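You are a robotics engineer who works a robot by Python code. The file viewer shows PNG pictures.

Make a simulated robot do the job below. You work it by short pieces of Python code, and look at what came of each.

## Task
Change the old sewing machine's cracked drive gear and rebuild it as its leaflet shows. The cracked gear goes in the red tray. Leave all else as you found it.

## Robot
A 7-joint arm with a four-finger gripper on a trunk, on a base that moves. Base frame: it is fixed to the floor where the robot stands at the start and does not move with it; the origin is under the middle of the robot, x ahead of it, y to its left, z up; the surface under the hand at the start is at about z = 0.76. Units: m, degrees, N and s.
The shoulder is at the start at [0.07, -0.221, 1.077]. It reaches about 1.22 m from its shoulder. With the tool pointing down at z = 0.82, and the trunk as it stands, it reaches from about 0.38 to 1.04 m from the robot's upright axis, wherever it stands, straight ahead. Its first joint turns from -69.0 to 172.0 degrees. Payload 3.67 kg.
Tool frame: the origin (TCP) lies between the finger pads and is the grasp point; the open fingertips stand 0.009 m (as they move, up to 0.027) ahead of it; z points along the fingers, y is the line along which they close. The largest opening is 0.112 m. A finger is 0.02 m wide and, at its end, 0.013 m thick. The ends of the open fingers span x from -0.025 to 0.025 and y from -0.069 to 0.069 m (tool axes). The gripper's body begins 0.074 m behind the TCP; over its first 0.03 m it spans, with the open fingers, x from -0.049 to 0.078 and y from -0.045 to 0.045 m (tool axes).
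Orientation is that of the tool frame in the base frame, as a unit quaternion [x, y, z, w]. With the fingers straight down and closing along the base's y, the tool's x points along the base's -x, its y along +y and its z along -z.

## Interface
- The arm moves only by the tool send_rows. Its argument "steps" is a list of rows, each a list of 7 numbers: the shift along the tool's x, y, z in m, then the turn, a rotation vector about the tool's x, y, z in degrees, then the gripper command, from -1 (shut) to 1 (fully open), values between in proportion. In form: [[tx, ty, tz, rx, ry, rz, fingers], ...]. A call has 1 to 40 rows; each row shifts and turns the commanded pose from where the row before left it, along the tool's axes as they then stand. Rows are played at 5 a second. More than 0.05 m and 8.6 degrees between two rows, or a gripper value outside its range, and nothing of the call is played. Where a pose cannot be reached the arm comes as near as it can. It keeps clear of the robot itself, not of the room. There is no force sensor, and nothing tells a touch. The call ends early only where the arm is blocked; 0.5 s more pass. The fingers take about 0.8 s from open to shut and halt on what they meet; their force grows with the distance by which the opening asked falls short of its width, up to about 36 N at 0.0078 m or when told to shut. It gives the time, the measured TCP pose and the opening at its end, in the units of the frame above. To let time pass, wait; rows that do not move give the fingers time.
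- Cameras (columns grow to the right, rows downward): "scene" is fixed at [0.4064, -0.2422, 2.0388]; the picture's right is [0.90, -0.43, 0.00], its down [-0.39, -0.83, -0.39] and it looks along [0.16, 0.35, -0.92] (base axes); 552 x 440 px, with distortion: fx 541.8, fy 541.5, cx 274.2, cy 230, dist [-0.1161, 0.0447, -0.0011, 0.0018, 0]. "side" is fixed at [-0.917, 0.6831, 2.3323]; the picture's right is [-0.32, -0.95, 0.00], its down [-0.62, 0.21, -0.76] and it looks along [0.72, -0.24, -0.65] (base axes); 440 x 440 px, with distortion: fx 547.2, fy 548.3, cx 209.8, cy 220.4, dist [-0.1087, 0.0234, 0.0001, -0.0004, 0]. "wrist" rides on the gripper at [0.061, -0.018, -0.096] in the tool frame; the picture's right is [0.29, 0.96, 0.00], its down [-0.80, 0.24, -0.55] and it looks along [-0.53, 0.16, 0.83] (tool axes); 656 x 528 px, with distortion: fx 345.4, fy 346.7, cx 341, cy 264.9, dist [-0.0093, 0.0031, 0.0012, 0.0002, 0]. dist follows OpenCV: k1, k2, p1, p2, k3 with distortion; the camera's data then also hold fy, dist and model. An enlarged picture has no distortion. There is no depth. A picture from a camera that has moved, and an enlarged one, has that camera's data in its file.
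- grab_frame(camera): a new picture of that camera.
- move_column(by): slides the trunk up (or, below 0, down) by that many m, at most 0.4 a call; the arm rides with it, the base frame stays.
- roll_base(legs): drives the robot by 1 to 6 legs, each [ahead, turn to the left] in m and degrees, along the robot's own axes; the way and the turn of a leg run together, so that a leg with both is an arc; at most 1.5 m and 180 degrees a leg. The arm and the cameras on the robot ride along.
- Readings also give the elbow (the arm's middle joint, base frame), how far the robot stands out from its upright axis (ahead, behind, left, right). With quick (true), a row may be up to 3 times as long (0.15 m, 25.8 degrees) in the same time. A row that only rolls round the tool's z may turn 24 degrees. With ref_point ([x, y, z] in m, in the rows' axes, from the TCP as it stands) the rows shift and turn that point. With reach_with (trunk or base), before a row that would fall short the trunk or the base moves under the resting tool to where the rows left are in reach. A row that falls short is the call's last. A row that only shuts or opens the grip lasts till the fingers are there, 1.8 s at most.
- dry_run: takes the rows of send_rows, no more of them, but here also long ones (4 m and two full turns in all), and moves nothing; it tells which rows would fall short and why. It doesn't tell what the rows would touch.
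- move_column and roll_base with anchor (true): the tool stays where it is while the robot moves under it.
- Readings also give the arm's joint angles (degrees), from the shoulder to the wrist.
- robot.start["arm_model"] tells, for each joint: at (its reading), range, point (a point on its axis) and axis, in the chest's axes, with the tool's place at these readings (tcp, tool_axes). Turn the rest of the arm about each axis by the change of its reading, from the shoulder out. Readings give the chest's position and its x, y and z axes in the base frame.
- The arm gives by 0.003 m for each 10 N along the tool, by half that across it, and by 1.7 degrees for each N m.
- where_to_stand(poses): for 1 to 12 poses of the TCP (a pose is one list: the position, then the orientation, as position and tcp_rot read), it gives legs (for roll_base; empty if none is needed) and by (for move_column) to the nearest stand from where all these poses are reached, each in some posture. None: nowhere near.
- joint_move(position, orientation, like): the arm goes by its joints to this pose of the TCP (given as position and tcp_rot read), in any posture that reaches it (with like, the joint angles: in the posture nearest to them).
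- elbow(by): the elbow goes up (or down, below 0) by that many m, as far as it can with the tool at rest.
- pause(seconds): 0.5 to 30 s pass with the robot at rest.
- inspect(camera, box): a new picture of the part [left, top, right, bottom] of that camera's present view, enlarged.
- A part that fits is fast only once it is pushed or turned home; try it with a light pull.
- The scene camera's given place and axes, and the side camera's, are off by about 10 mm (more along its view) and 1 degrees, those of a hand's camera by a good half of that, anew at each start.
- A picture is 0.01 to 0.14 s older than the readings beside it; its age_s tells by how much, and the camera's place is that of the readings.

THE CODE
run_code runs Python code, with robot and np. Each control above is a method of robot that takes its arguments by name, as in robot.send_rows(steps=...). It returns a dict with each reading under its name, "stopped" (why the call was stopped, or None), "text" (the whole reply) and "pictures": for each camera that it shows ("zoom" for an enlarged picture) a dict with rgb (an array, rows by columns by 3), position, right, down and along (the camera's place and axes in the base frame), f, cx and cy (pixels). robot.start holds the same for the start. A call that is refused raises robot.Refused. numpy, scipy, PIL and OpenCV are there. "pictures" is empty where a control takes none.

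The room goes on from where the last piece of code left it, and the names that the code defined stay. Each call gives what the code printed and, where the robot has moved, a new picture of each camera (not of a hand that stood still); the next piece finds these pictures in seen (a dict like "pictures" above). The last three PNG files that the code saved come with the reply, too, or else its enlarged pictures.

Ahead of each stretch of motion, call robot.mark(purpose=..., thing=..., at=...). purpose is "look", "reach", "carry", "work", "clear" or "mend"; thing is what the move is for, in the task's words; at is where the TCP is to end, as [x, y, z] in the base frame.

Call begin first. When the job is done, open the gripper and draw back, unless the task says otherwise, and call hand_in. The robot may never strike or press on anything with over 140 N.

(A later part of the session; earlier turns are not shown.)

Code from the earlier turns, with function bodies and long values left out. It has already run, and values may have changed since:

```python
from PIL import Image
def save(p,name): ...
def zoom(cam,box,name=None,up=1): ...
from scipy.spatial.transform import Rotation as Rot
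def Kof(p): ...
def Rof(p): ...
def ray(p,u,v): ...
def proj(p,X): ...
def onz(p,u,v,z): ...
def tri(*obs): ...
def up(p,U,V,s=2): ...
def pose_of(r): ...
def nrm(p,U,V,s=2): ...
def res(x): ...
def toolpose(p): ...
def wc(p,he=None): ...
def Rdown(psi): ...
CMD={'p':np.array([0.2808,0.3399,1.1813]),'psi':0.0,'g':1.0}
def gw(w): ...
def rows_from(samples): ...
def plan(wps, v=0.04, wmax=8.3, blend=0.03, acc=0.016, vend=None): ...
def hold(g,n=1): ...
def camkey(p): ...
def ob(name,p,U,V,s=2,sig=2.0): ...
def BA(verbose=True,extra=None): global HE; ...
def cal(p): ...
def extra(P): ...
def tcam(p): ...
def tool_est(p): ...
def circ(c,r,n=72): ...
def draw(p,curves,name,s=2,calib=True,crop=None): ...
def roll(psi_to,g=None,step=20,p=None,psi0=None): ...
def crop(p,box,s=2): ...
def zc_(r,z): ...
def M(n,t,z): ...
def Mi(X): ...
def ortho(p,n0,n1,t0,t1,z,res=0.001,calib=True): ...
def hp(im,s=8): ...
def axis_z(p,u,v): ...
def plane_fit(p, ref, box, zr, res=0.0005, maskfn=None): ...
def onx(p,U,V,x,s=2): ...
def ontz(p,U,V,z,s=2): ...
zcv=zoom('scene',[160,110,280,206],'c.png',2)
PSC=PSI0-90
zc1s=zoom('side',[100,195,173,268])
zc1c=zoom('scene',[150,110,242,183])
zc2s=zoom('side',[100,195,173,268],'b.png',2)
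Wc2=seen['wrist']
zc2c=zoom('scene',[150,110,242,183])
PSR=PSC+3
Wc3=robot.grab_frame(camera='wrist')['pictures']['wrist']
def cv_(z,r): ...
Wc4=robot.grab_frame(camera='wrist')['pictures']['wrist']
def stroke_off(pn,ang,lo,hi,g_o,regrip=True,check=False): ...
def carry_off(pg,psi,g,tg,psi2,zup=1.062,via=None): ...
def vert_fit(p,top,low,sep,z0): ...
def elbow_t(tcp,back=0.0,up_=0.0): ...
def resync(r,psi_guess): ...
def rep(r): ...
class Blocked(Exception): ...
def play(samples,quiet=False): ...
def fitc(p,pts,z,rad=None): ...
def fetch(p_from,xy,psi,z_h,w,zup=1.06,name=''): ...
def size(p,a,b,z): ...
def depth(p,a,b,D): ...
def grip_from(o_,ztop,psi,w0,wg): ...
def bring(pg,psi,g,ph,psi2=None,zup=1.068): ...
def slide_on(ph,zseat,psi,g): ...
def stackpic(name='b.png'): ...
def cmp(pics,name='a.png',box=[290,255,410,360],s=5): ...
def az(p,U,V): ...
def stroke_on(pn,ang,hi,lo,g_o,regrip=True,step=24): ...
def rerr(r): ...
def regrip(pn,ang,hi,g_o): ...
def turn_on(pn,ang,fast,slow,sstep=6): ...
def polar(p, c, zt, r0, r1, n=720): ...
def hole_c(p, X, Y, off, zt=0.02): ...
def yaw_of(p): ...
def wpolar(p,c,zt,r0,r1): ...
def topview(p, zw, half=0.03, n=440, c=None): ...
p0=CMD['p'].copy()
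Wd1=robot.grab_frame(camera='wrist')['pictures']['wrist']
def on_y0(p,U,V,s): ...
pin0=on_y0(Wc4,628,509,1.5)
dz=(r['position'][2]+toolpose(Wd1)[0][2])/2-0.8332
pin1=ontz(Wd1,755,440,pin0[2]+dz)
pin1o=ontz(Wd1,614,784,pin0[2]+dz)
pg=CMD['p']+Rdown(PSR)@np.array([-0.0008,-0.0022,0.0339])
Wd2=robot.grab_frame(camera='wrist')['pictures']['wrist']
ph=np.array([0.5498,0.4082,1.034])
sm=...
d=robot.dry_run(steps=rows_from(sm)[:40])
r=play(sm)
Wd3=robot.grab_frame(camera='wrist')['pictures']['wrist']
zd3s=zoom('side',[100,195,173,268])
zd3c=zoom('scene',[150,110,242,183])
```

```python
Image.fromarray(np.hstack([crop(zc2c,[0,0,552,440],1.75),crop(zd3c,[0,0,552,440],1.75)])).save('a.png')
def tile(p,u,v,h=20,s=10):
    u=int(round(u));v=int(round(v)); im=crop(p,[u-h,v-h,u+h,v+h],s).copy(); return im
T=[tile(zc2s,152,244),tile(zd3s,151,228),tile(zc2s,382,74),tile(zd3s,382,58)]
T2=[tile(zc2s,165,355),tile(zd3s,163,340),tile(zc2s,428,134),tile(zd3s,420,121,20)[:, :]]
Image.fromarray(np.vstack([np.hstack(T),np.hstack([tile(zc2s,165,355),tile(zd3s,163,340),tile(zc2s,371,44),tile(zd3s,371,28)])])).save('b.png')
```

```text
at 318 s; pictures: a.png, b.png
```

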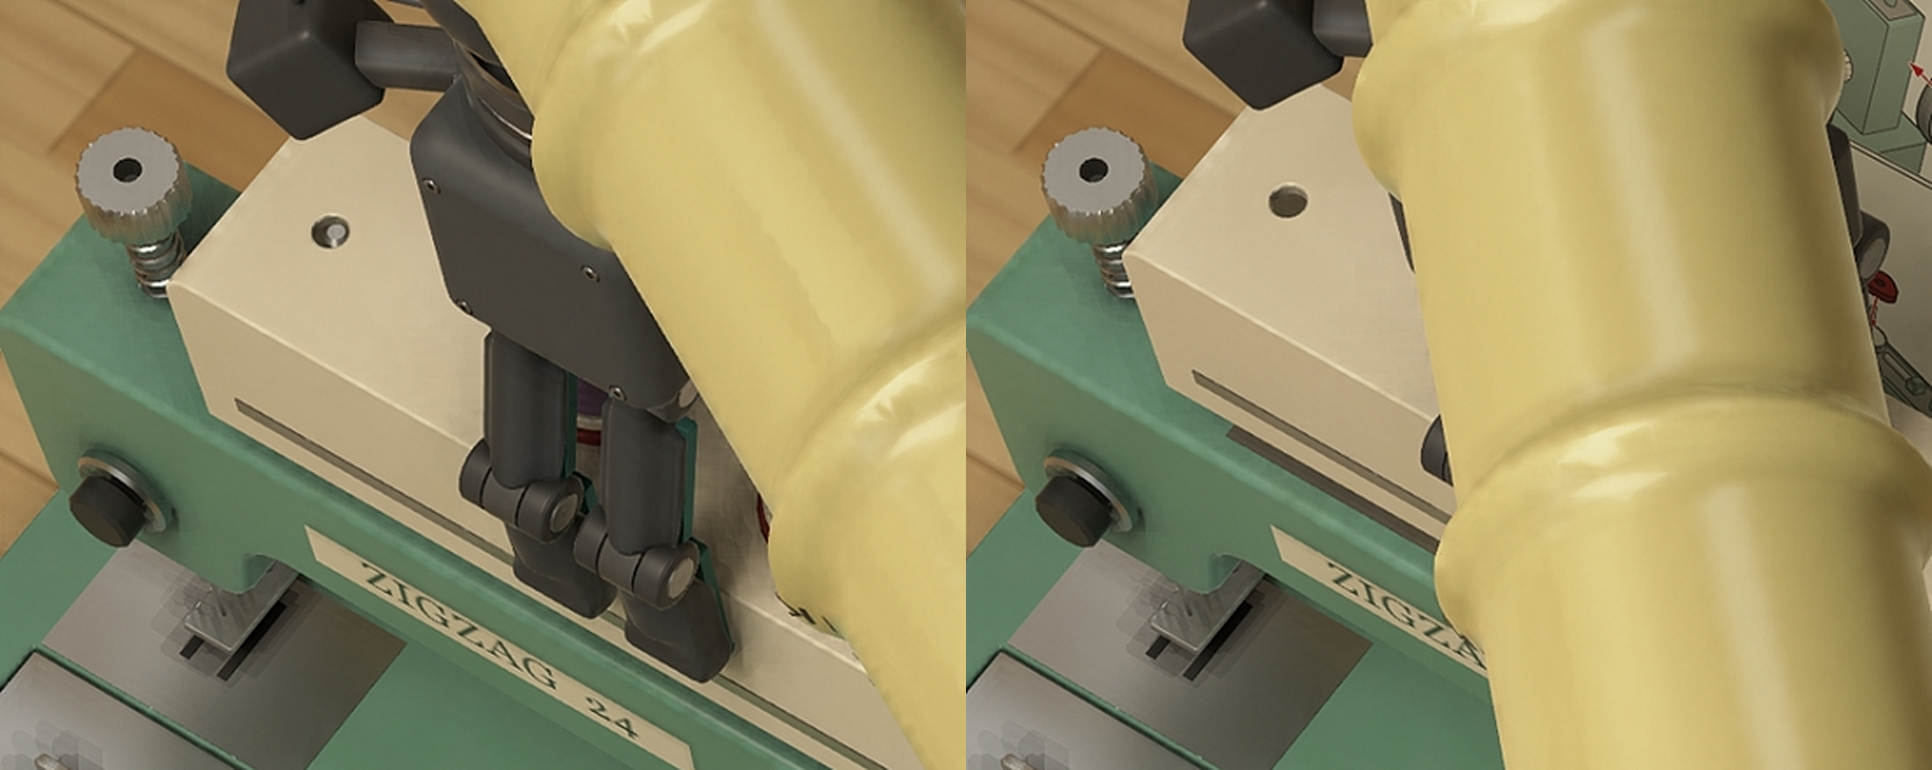

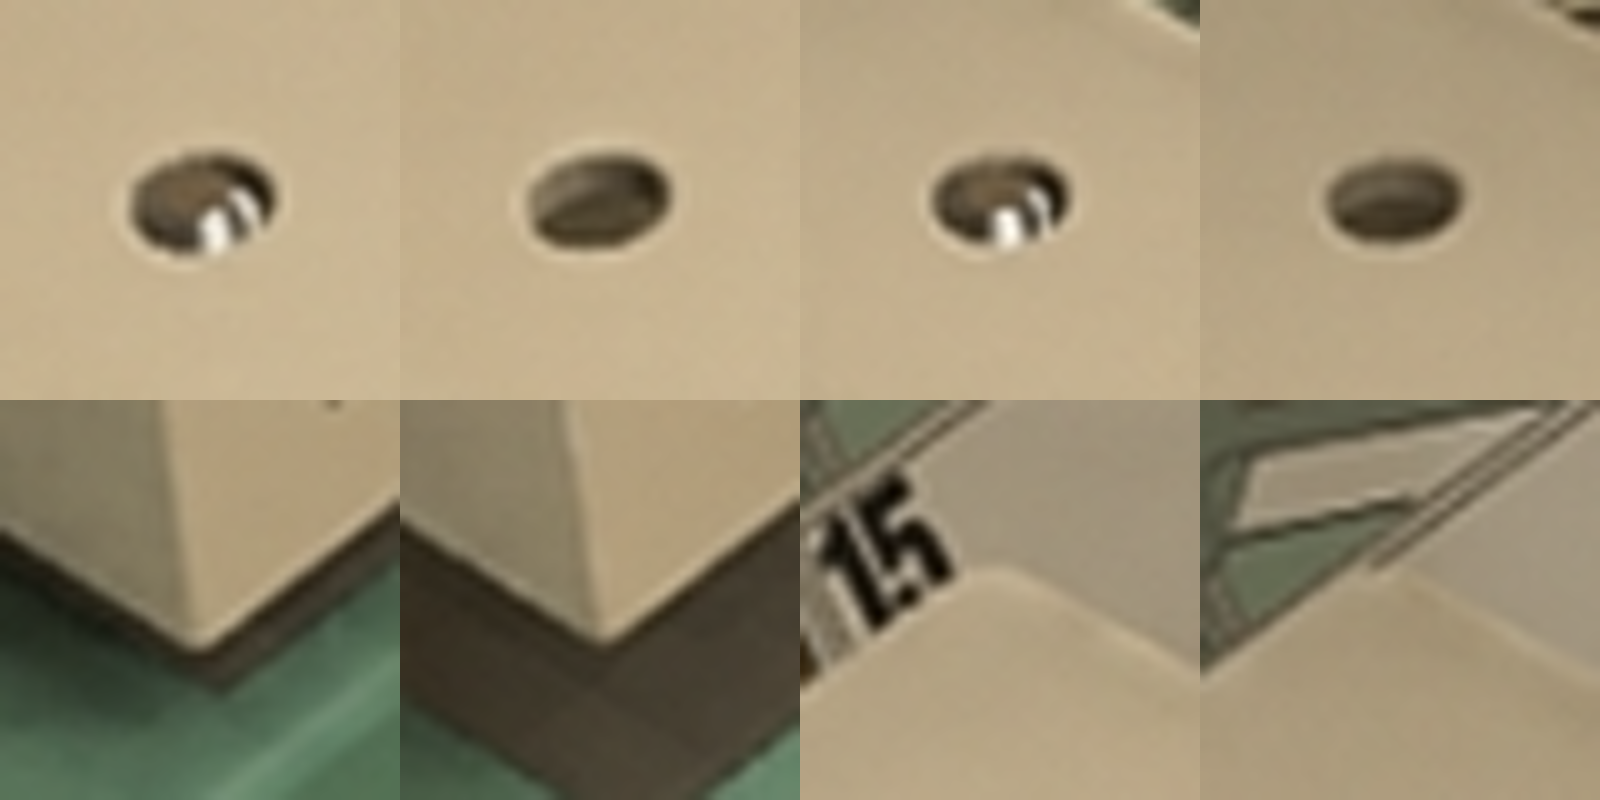

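```python
def tp(u,v,X,Y,h=20,s=10): return (u-h+(X+.5)/s-.5, v-h+(Y+.5)/s-.5)
L0s=tp(152,244,203,203); L1s=tp(151,228,199,201); R0s=tp(382,74,202,201); R1s=tp(382,58,195,200)
L0c=((330+.5)/1.75-.5,(231.5+.5)/1.75-.5); L1c=((1288-966+.5)/1.75-.5,(201.5+.5)/1.75-.5)
A0,e0=tri((cal(zc2s),*L0s),(cal(zc2c),*L0c)); A1,e1=tri((cal(zd3s),*L1s),(cal(zd3c),*L1c))
print(A0,e0,A1,e1,'dL',(A1-A0)*1000)
dzc=A1[2]-A0[2]
for dz_ in (dzc-0.0005,dzc,dzc+0.0005):
    B0=onz(cal(zc2s),*R0s,A0[2]); B1=onz(cal(zd3s),*R1s,A0[2]+dz_); print('dR',(B1-B0)*1000, 'n,t',np.round([(B1-B0)[:2]@[0.848,0.53]*1000,(B1-B0)[:2]@[0.53,-0.848]*1000],2))
print('dL n,t',(A1-A0)[:2]@[0.848,0.53]*1000,(A1-A0)[:2]@[0.53,-0.848]*1000)
print(Mi(A0),Mi(B0))
P2,R2=toolpose(Wc2);P3,R3=toolpose(Wd3); print(P2,P3,Rot.from_matrix(R2@Rdown(PSC).T).as_rotvec(degrees=True),Rot.from_matrix(R3@Rdown(PSC).T).as_rotvec(degrees=True))
zr=zoom('scene',[225,140,285,200],'a.png',2)
```

```text
[0.4962 0.4957 1.0213] [0.0, 0.0] [0.4965 0.4951 1.0337] [0.0001, 0.0001] dL [ 0.2278 -0.6167 12.3225]
dR [ 1.1765 -0.561  11.8225] n,t [0.7 1.1]
dR [ 0.588  -0.4276 12.3225] n,t [0.27 0.67]
dR [-0.0004 -0.2941 12.8225] n,t [-0.16  0.25]
dL n,t -0.13366047102366244 0.6437104065898578
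[ 0.6835 -0.1572  1.0213] [0.6837 0.04   1.0213]
[0.5497 0.4091 1.0223] [0.5508 0.4073 1.0354] [-0.0841 -0.0687 -0.3644] [ 0.2729 -0.2459  0.158 ]
at 318 s; pictures: a.png
```

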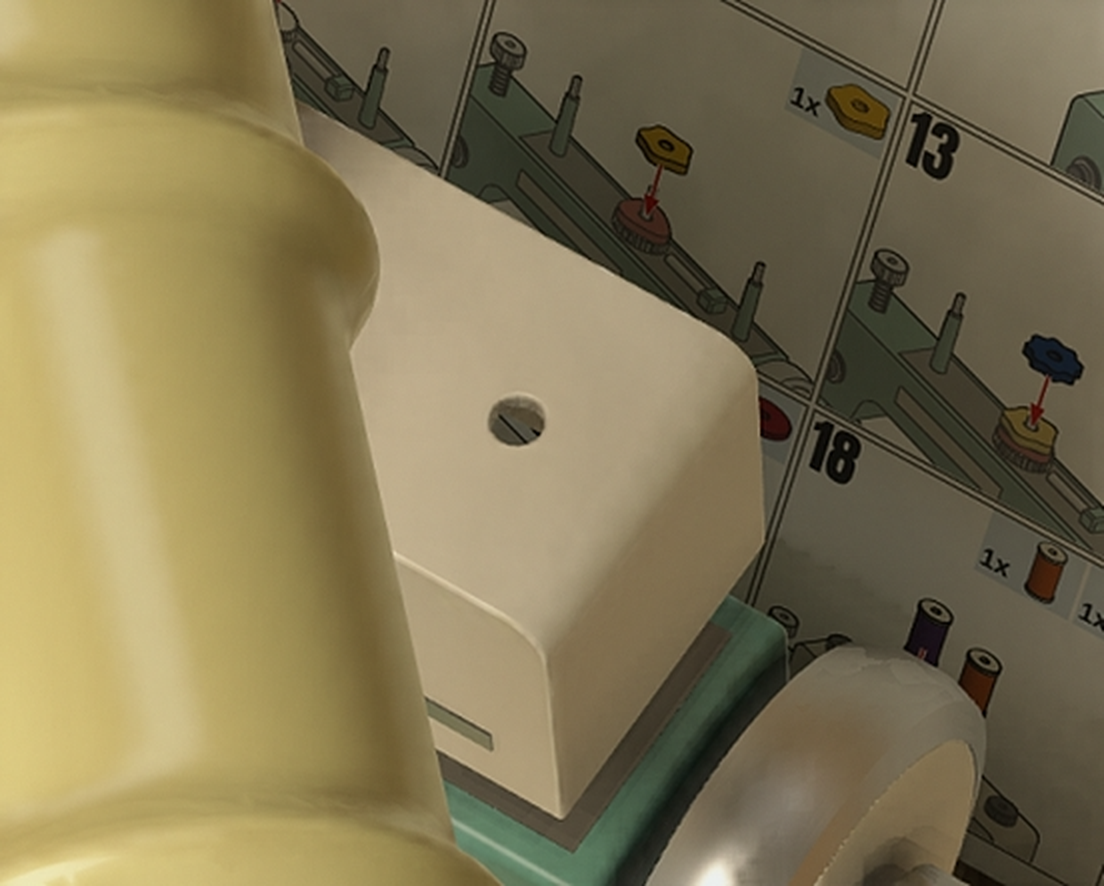

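```python
Br,e=tri((cal(zd3s),*R1s),(cal(zr),(517+.5)/2-.5,(420+.5)/2-.5)); print(Br,e,Mi(Br))
pc=np.array([0.5498+0.0005,0.4082+0.0004,1.0075])
r=play(plan([(pc[0],pc[1],1.030,PSC-0.25,-1),(*pc,PSC-0.25,-1)],v=0.005,acc=0.003,blend=0.001))
zd4s=zoom('side',[100,195,173,268]); zd4c=zoom('scene',[150,110,242,183])
print(zc1s['rgb'].shape,zc1s['f'],zd4s['f'],zc1c['f'],zd4c['f'])
Image.fromarray(np.hstack([crop(zc1s,[0,0,440,440],2),crop(zd4s,[0,0,440,440],2)])).save('a.png')
Image.fromarray(np.hstack([crop(zc1c,[0,0,552,440],1.75),crop(zd4c,[0,0,552,440],1.75)])).save('b.png')
zr2=zoom('scene',[225,150,285,210],'c.png',2)
```

```text
[0.6011 0.328  1.0337] [0.0003, 0.0003] [0.6836 0.0406 1.0337]
t 319.5 pos [0.5517 0.4088 1.0106] err mm [1.4 0.2 3.1] psi -58.2 roterr [ 0.34 -0.32  0.18] w 0.0583 q [108.1, -14.7, 85.0, 63.1, 109.8, 89.2, -44.9] elbow t 0.263
(440, 440, 3) 3274.9 3274.9 3195.4 3195.4
at 320 s; pictures: scene, wrist, side, a.png, b.png, c.png
```

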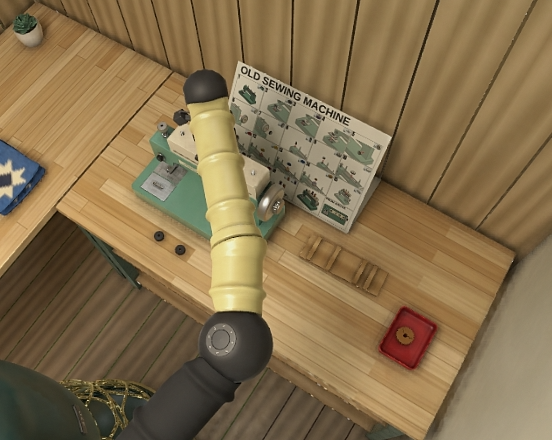

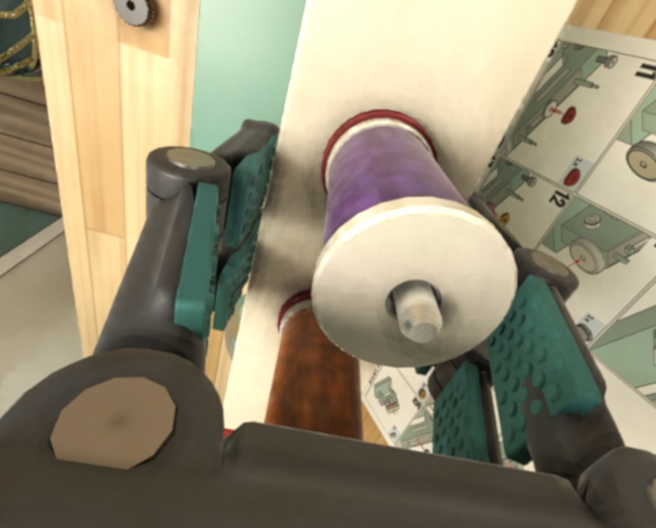

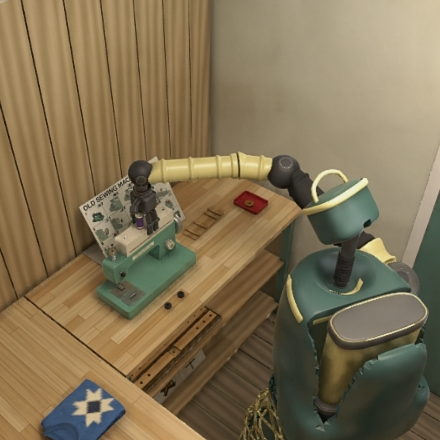

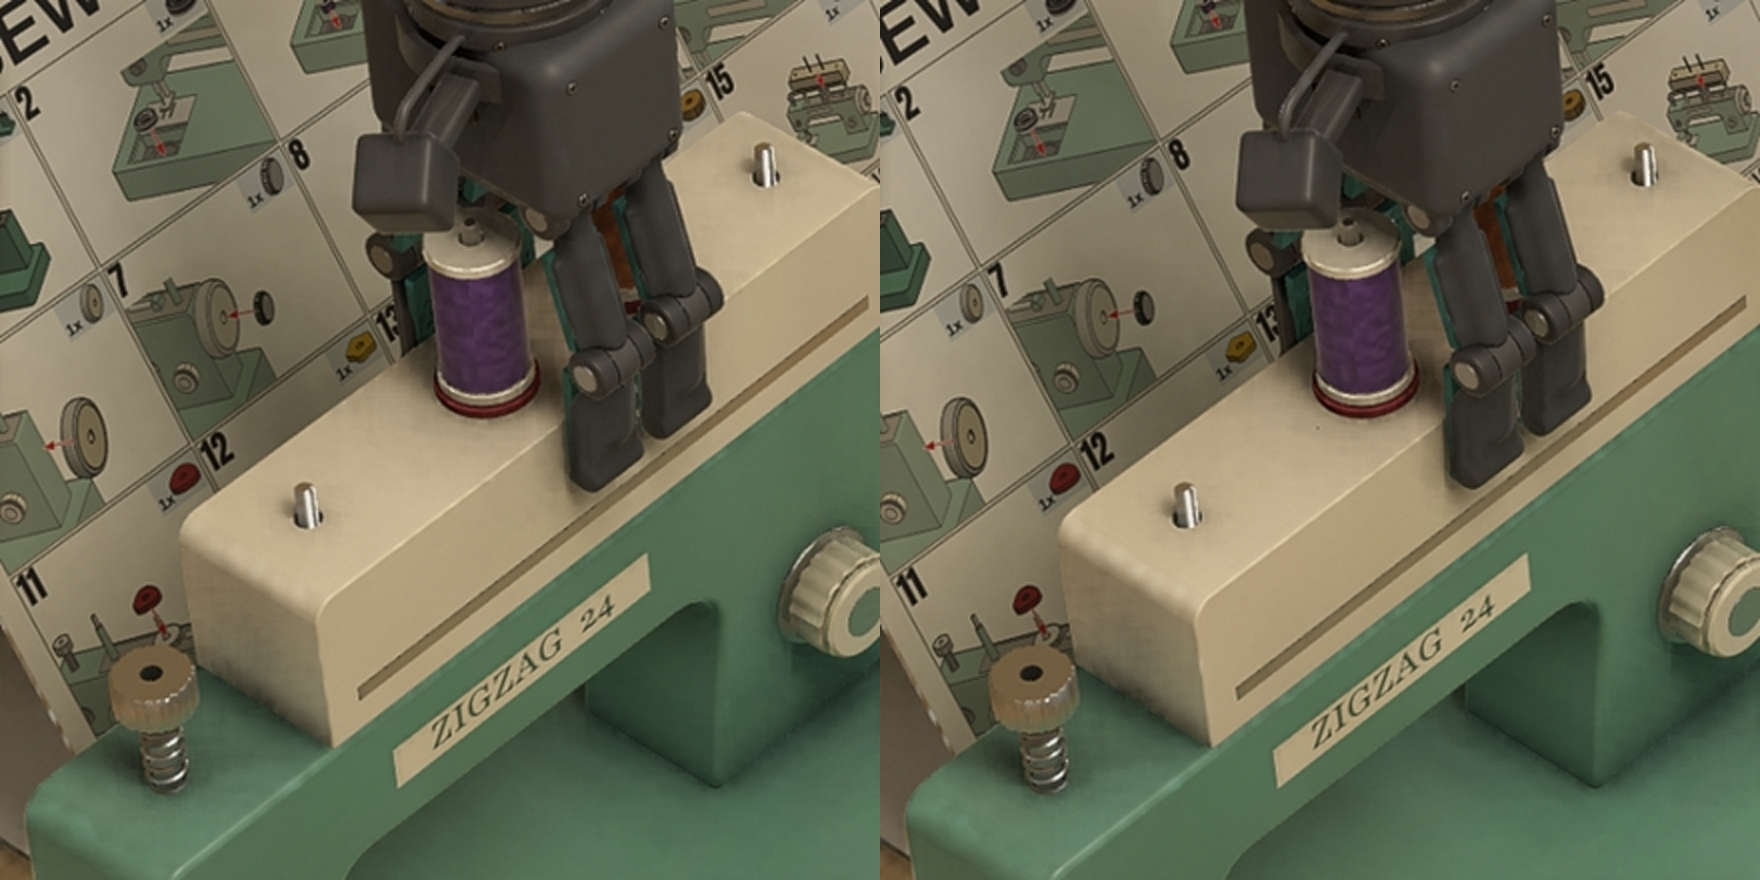

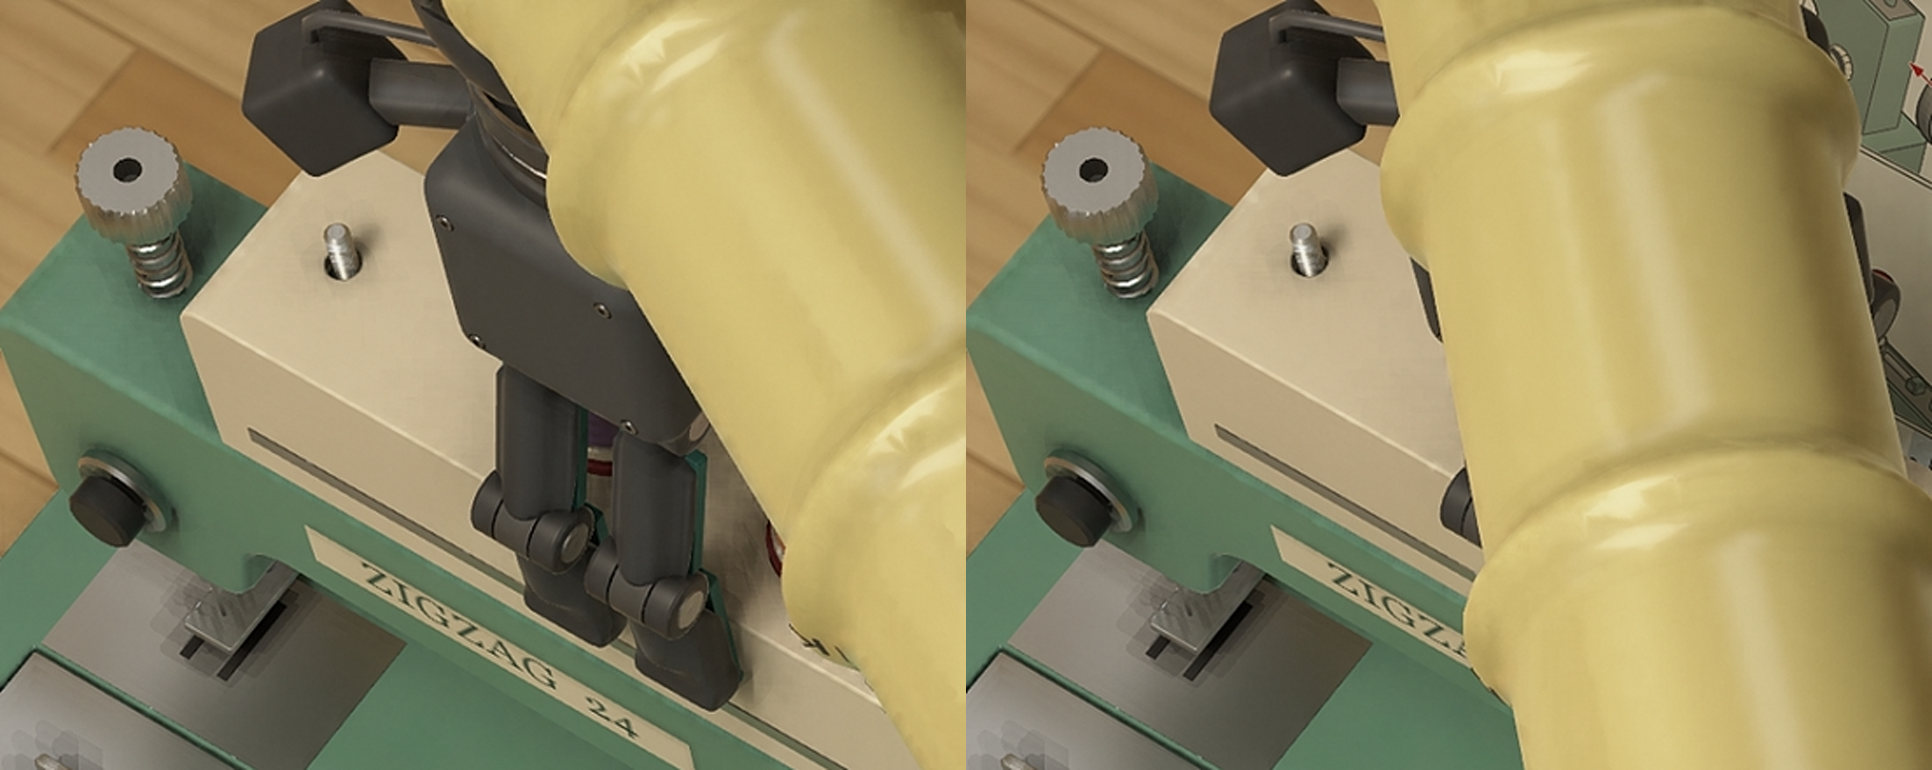

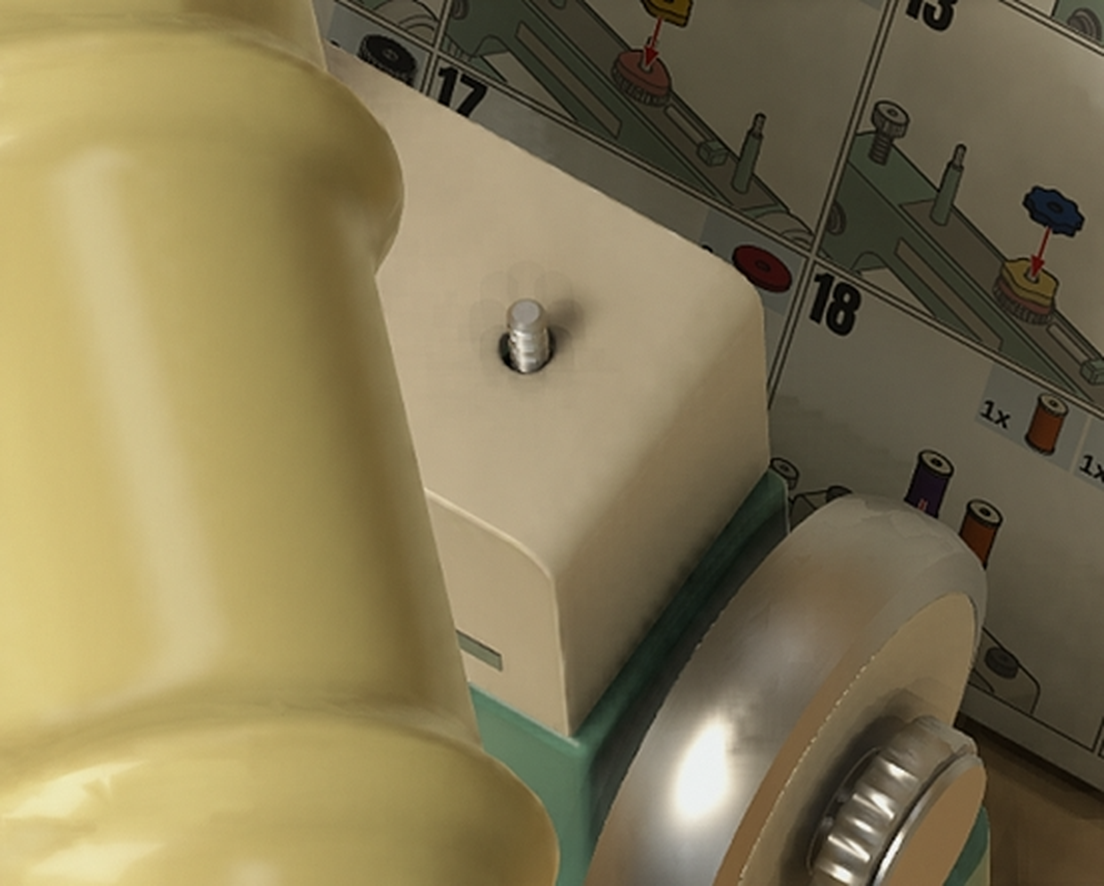

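```python
robot.mark(purpose='clear',thing='cover',at=[0.550,0.4085,1.12])
play([np.r_[CMD['p'],CMD['psi'],gw(0.076)]],quiet=True)
robot.mark(purpose='reach',thing='left black nut',at=[0.349,0.395,0.793])
p0=CMD['p'].copy(); xy=(0.3485,0.3955); n_,t_,_=Mi(np.r_[xy,0]); t0=Mi(p0)[1]
sm=plan([(p0[0],p0[1],1.125,CMD['psi'],gw(0.076)),(*M(0.55,t0+(t_-t0)*0.6,1.115),-25,gw(0.055)),(xy[0],xy[1],0.87,32,gw(0.04)),(xy[0],xy[1],0.812,32,gw(0.04))],blend=[0.018,0.07,0.04],acc=0.012,vend=0.01)
print(np.round([[*Mi(s[:3]),s[3]] for s in sm],3))
d=robot.dry_run(steps=rows_from(sm)[:40]); print(len(sm),d['text']); assert 'every row' in d['text']
r=play(sm)
zn=zoom('wrist',[270,110,420,260],'a.png',2)
zcv2=zoom('scene',[160,110,280,206]); Image.fromarray(np.hstack([crop(zcv,[0,0,552,440],1.75),crop(zcv2,[0,0,552,440],1.75)])).save('b.png')
```

```text
[[  0.683  -0.055   1.016 -58.234]
 [  0.683  -0.055   1.035 -58.234]
 [  0.683  -0.055   1.066 -58.234]
 [  0.683  -0.055   1.104 -58.234]
 [  0.662  -0.064   1.123 -53.035]
 [  0.631  -0.077   1.121 -45.12 ]
 [  0.599  -0.091   1.118 -37.205]
 [  0.573  -0.103   1.109 -29.291]
 [  0.554  -0.112   1.091 -21.376]
 [  0.541  -0.12    1.065 -13.462]
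 [  0.535  -0.125   1.031  -5.547]
 [  0.528  -0.131   0.997   2.367]
 [  0.522  -0.136   0.963  10.282]
 [  0.516  -0.141   0.929  18.196]
 [  0.51   -0.147   0.895  26.111]
 [  0.506  -0.15    0.861  31.281]
 [  0.505  -0.151   0.835  32.   ]
 [  0.505  -0.151   0.819  32.   ]
 [  0.505  -0.151   0.812  32.   ]]
19 every row is in reach
t 324.4 pos [0.3492 0.3964 0.8124] err mm [0.7 0.9 0.4] psi 32.0 roterr [-0.11 -0.03 -0.06] w 0.0401 q [95.2, -12.8, 81.5, 93.0, 94.6, 80.3, -107.0] elbow t 0.29
at 324 s; pictures: scene, wrist, side, a.png, b.png
```

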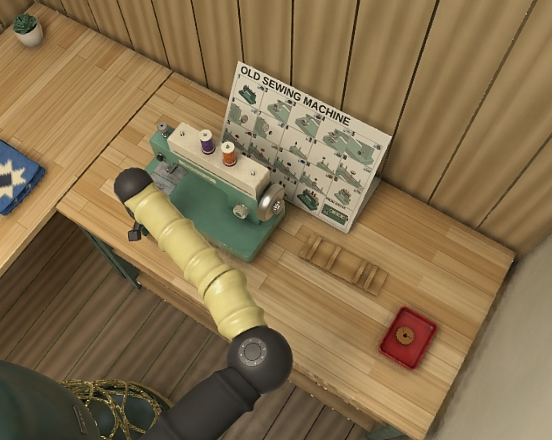

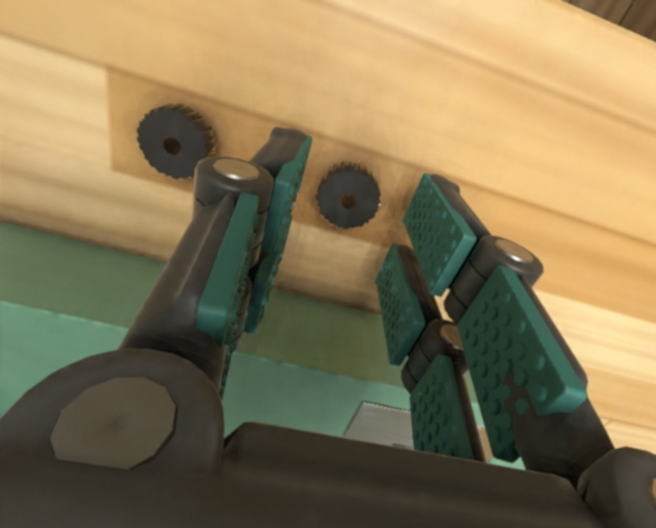

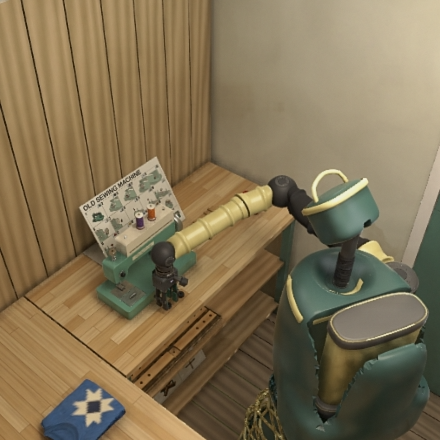

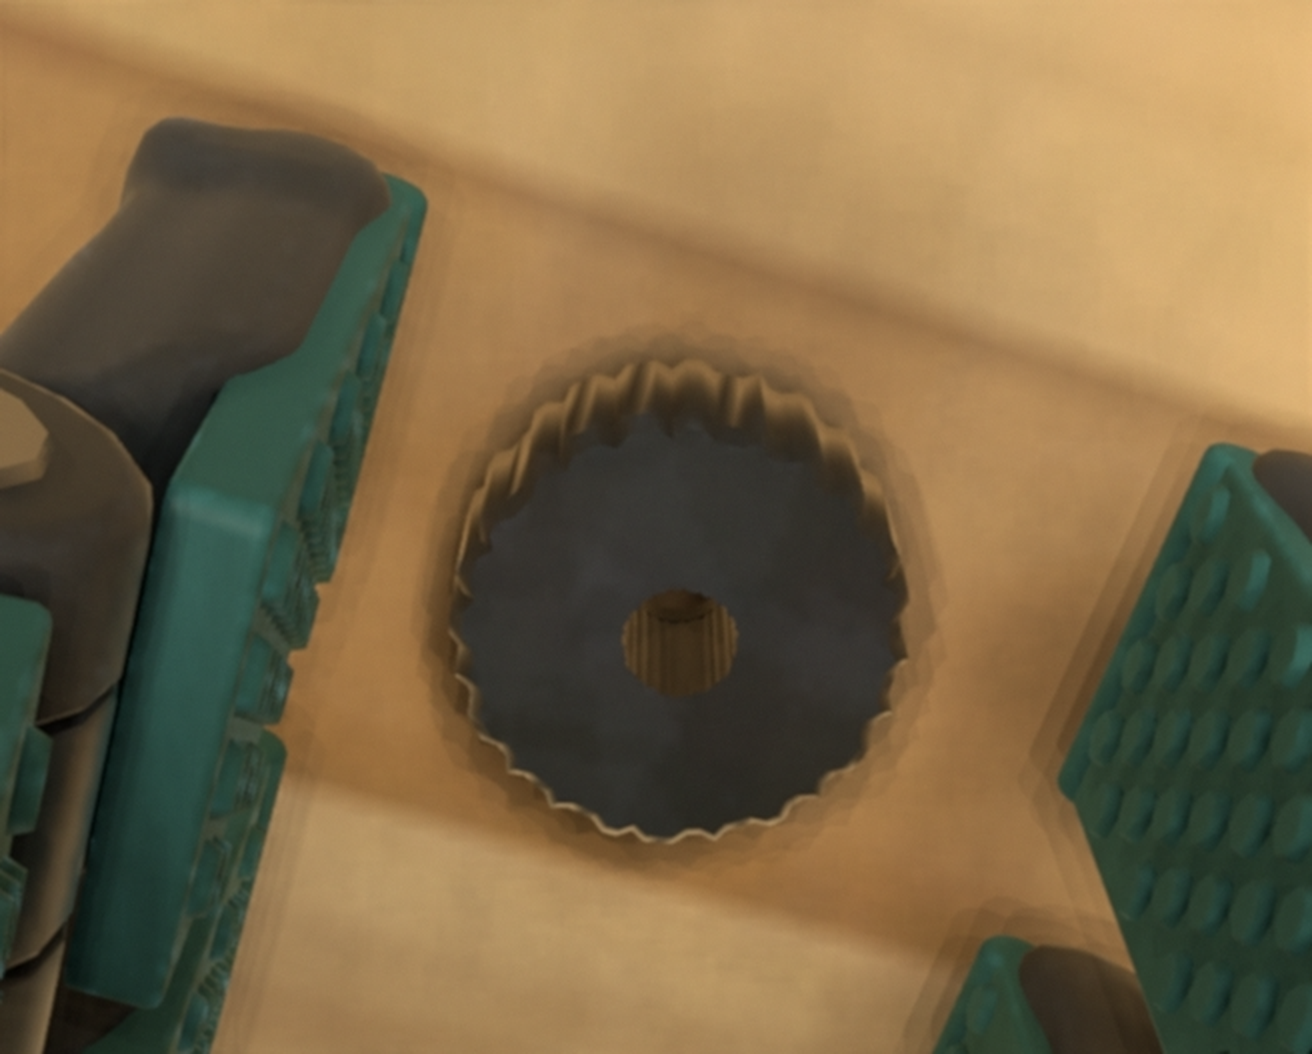

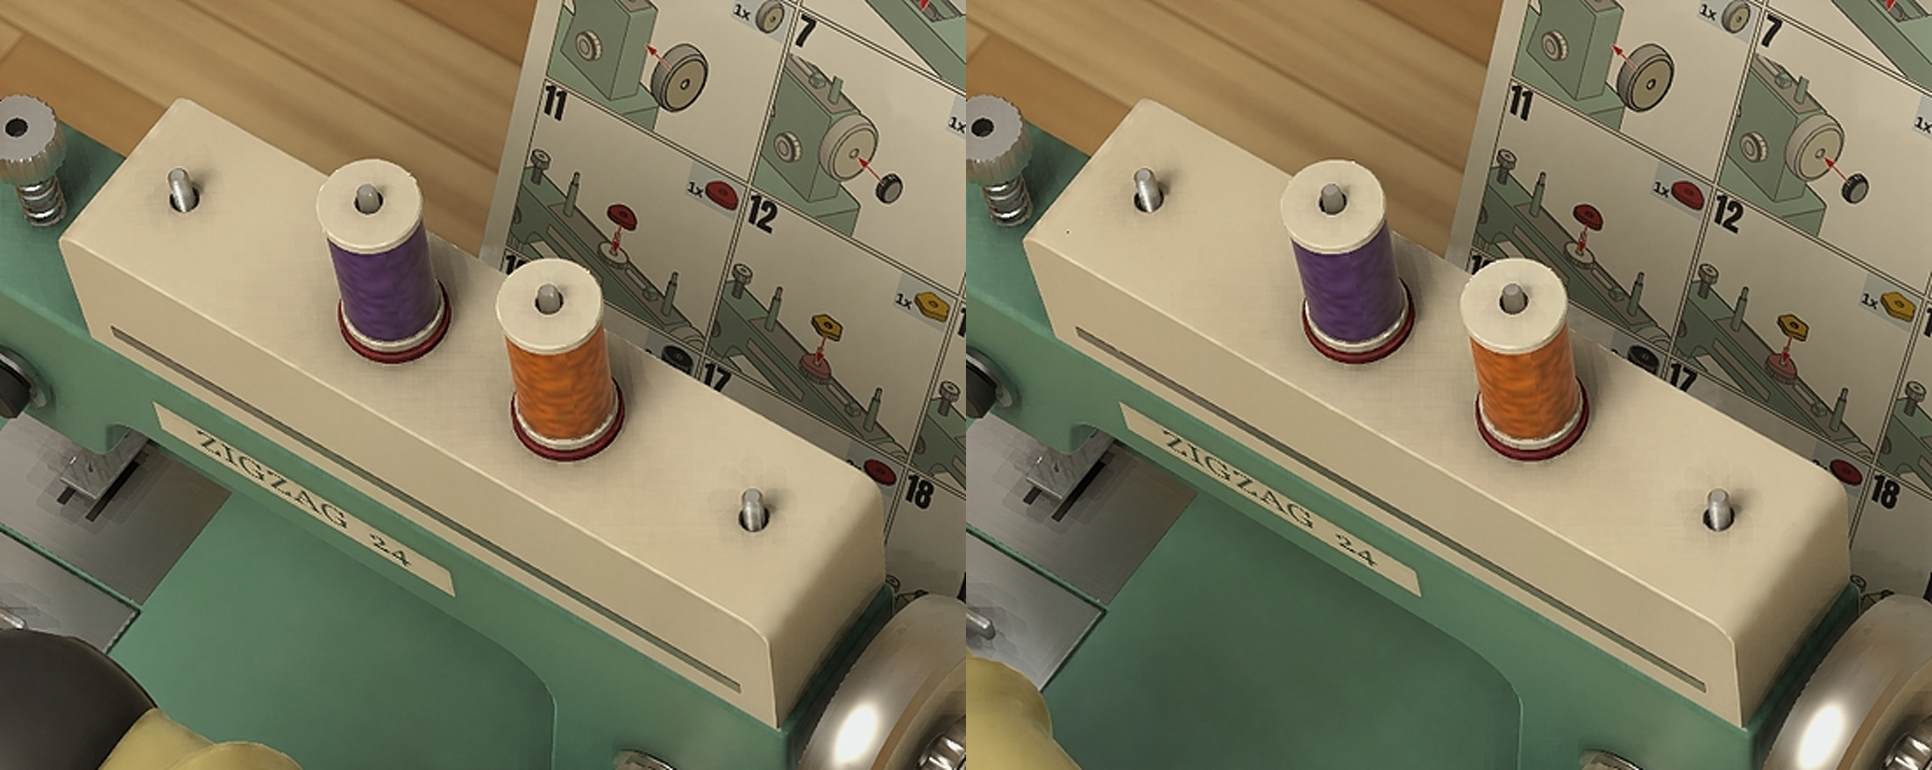

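```python
zt=zc_(r,zn)-0.7735
o_=ontz(zn,680,642,zt); print(o_, fitc(zn,[(453,633),(459,677),(481,738),(513,770),(553,806),(605,832),(645,840),(667,842),(715,838),(778,825),(820,797),(859,765),(890,712),(906,659)],zt))
pg,r=grip_from(o_,0.019,32,0.04,None)
zg=zoom('wrist',[285,160,400,275],'b.png',2)
assert 0.02<r['gripper_width']<0.027
robot.mark(purpose='carry',thing='left black nut',at=[0.4973,0.4955,1.044])
ph=np.array([0.4968,0.4952,1.094]); PL=62
t0=Mi(pg)[1]; t1=Mi(ph)[1]
sm=plan([(pg[0],pg[1],0.86,32,-1),(*M(0.555,t1,1.112),52,-1),(ph[0],ph[1],1.112,PL,-1),(*ph,PL,-1)],blend=[0.04,0.07,0.02],acc=0.012,vend=0.006)
d=robot.dry_run(steps=rows_from(sm)[:40]); print(len(sm),d['text']); assert 'every row' in d['text']
r=play(sm)
zL1=zoom('wrist',[270,110,420,260],'a.png',2); WL1=robot.grab_frame(camera='wrist')['pictures']['wrist']; rL1=r
Image.fromarray(crop(WL1,[0,0,656,528],2)).save('c.png')
```

```text
[0.0015 0.0001 0.0392] (array([0.0016, 0.0001, 0.0132]), array([ 0.04, -0.01,  0.17, -0.2 , -0.04,  0.07, -0.01, -0.02, -0.14,  0.2 , -0.04,  0.13, -0.06, -0.07]))
grip at [0.3472 0.3948 0.7918]
t 325.9 pos [0.3493 0.3949 0.7932] err mm [2.1 0.1 1.4] psi 32.0 roterr [-0.11 -0.03 -0.06] w 0.0239 q [94.2, -12.9, 80.2, 93.0, 93.5, 79.2, -106.7] elbow t 0.289
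16 would fall short: row 13, 14 (row 13: joint 2 at its end (1 is at the shoulder); short by 0.007 m and 1.0 degrees; the last pose is in reach with the trunk moved by 0.2 m; with reach_with the robot looks for a place from which the rows are in reach)
Traceback (most recent call last):
  File "code106", line 10, in <module>
    d=robot.dry_run(steps=rows_from(sm)[:40]); print(len(sm),d['text']); assert 'every row' in d['text']
                                                                                ^^^^^^^^^^^^^^^^^^^^^^^^
AssertionError
at 326 s; pictures: scene, wrist, side, b.png
```

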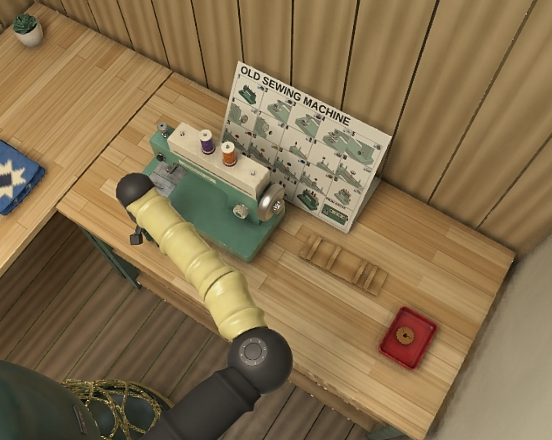

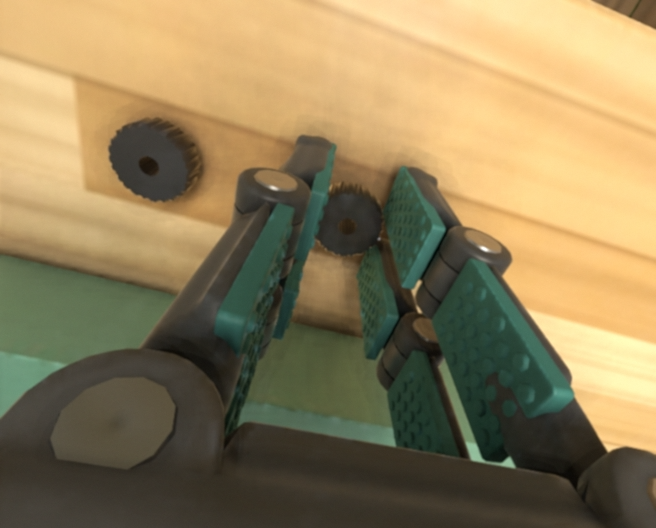

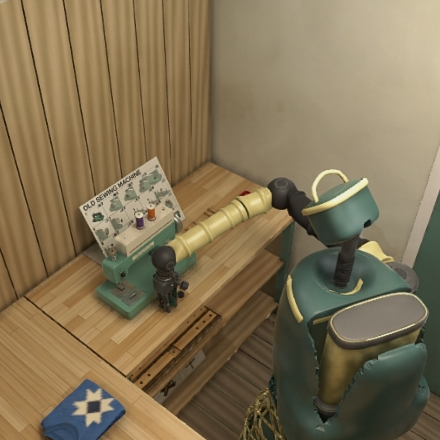

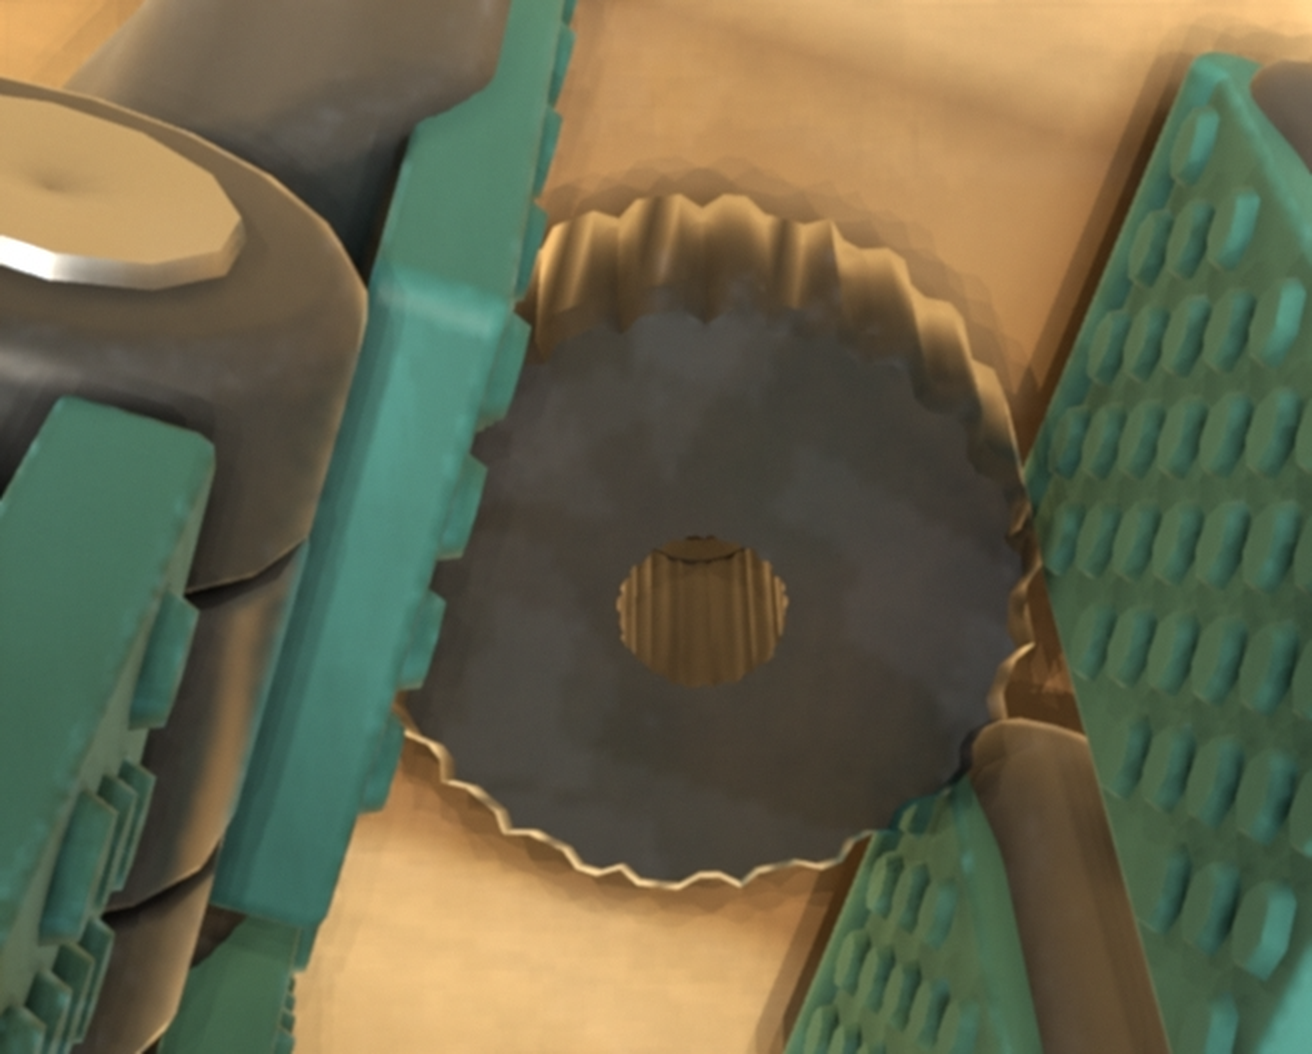

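```python
def test(h,ph,PL,lo):
    dz=np.array([0,0,h]); t1=Mi(ph)[1]
    S=[np.r_[pg[0],pg[1],max(0.86,pg[2]+h)-h+0.001,32,-1],np.r_[M(0.555,t1,1.112)-dz,52,-1],np.r_[ph[0],ph[1],1.112-h,PL,-1],np.r_[ph[0],ph[1],1.04-h,PL,-1]]
    S+=[np.r_[ph[0],ph[1],1.04-h,a,-1] for a in list(np.linspace(PL,lo,5)[1:])+list(np.linspace(lo,PL,5)[1:])]
    return robot.dry_run(steps=rows_from(S))
for h in (0,0.03,0.06,0.1,0.15):
    d=test(h,ph,62,-258); print(h,d['text'], {k:v for k,v in d.items() if k not in('text','pictures')})
print({k:v for k,v in r.items() if k not in('pictures',)})
```

```text
0 would fall short: row 3, 4, 5, 6, 7, 8, 9, 10, 11, 12 (row 3: joint 2 at its end (1 is at the shoulder); short by 0.021 m and 2.0 degrees; the last pose is in reach with the trunk moved by 0.2 m; with reach_with the robot looks for a place from which the rows are in reach) {'stopped': None, 'would fall short': 'row 3, 4, 5, 6, 7, 8, 9, 10, 11, 12 (row 3: joint 2 at its end (1 is at the shoulder); short by 0.021 m and 2.0 degrees; the last pose is in reach with the trunk moved by 0.2 m; with reach_with the robot looks for a place from which the rows are in reach)'}
0.03 would fall short: row 3, 4, 5, 6, 7, 8, 9, 10, 11, 12 (row 3: joint 2 at its end (1 is at the shoulder); short by 0.017 m and 1.0 degrees; the last pose is in reach with the trunk moved by 0.15 m; with reach_with the robot looks for a place from which the rows are in reach) {'stopped': None, 'would fall short': 'row 3, 4, 5, 6, 7, 8, 9, 10, 11, 12 (row 3: joint 2 at its end (1 is at the shoulder); short by 0.017 m and 1.0 degrees; the last pose is in reach with the trunk moved by 0.15 m; with reach_with the robot looks for a place from which the rows are in reach)'}
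0.06 would fall short: row 3, 4, 5, 6, 7, 8, 9, 10, 11, 12 (row 3: joint 2 at its end (1 is at the shoulder); short by 0.013 m and 1.0 degrees; the last pose is in reach with the trunk moved by 0.15 m; with reach_with the robot looks for a place from which the rows are in reach) {'stopped': None, 'would fall short': 'row 3, 4, 5, 6, 7, 8, 9, 10, 11, 12 (row 3: joint 2 at its end (1 is at the shoulder); short by 0.013 m and 1.0 degrees; the last pose is in reach with the trunk moved by 0.15 m; with reach_with the robot looks for a place from which the rows are in reach)'}
0.1 would fall short: row 3, 4, 5, 6, 7, 8, 9, 10, 11, 12 (row 3: joint 2 at its end (1 is at the shoulder); short by 0.011 m and 1.0 degrees; no clear posture reaches the last pose from here; it does with the base 0.1 m ahead and 0.0 to the left; it does with the tool turned by [7.0, 13.0, 0.0] degrees about the base axes; with reach_with the robot looks for a place from which the rows are in reach) {'stopped': None, 'would fall short': 'row 3, 4, 5, 6, 7, 8, 9, 10, 11, 12 (row 3: joint 2 at its end (1 is at the shoulder); short by 0.011 m and 1.0 degrees; no clear posture reaches the last pose from here; it does with the base 0.1 m ahead and 0.0 to the left; it does with the tool turned by [7.0, 13.0, 0.0] degrees about the base axes; with reach_with the robot looks for a place from which the rows are in reach)'}
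0.15 would fall short: row 3, 4, 5, 6, 7, 8, 9, 10, 11, 12 (row 3: joint 2 at its end (1 is at the shoulder); short by 0.005 m and 1.0 degrees; no clear posture reaches the last pose from here; it does with the base 0.1 m ahead and 0.0 to the left; it does with the tool turned by [7.0, 13.0, 0.0] degrees about the base axes; with reach_with the robot looks for a place from which the rows are in reach) {'stopped': None, 'would fall short': 'row 3, 4, 5, 6, 7, 8, 9, 10, 11, 12 (row 3: joint 2 at its end (1 is at the shoulder); short by 0.005 m and 1.0 degrees; no clear posture reaches the last pose from here; it does with the base 0.1 m ahead and 0.0 to the left; it does with the tool turned by [7.0, 13.0, 0.0] degrees about the base axes; with reach_with the robot looks for a place from which the rows are in reach)'}
{'stopped': None, 'text': "clock: 325.9\nposition: [0.3493, 0.3949, 0.7932]\ntcp_rot: [-0.275, 0.961, -0.001, 0.0]\ngripper_width: 0.0239\njoint angles: [94.2, -12.9, 80.2, 93.0, 93.5, 79.2, -106.7]\nelbow: [0.4359, -0.0688, 1.1032]\njoints allow a turn about the tool's z of: [280.0, -60.0]\ntrunk travel left (down, up): [-0.521, 0.319]\nrobot x, y, heading: [-0.1285, -0.006, -0.1]\nstands out: [0.645, 0.28, 0.446, 0.302]\nchest position: [-0.1291, 0.0002, 1.0723]\nchest axes: [[1.0, 0.0015, -0.0002], [-0.0015, 1.0, 0.0], [0.0002, 0.0, 1.0]]", 'clock': 325.9, 'position': [0.3493, 0.3949, 0.7932], 'tcp_rot': [-0.275, 0.961, -0.001, 0.0], 'gripper_width': 0.0239, 'joint angles': [94.2, -12.9, 80.2, 93.0, 93.5, 79.2, -106.7], 'elbow': [0.4359, -0.0688, 1.1032], "joints allow a turn about the tool's z of": [280.0, -60.0], 'trunk travel left (down, up)': [-0.521, 0.319], 'robot x, y, heading': [-0.1285, -0.006, -0.1], 'stands out': [0.645, 0.28, 0.446, 0.302], 'chest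 position': [-0.1291, 0.0002, 1.0723], 'chest axes': [[1.0, 0.0015, -0.0002], [-0.0015, 1.0, 0.0], [0.0002, 0.0, 1.0]]}
at 326 s; pictures: scene, wrist, side
```

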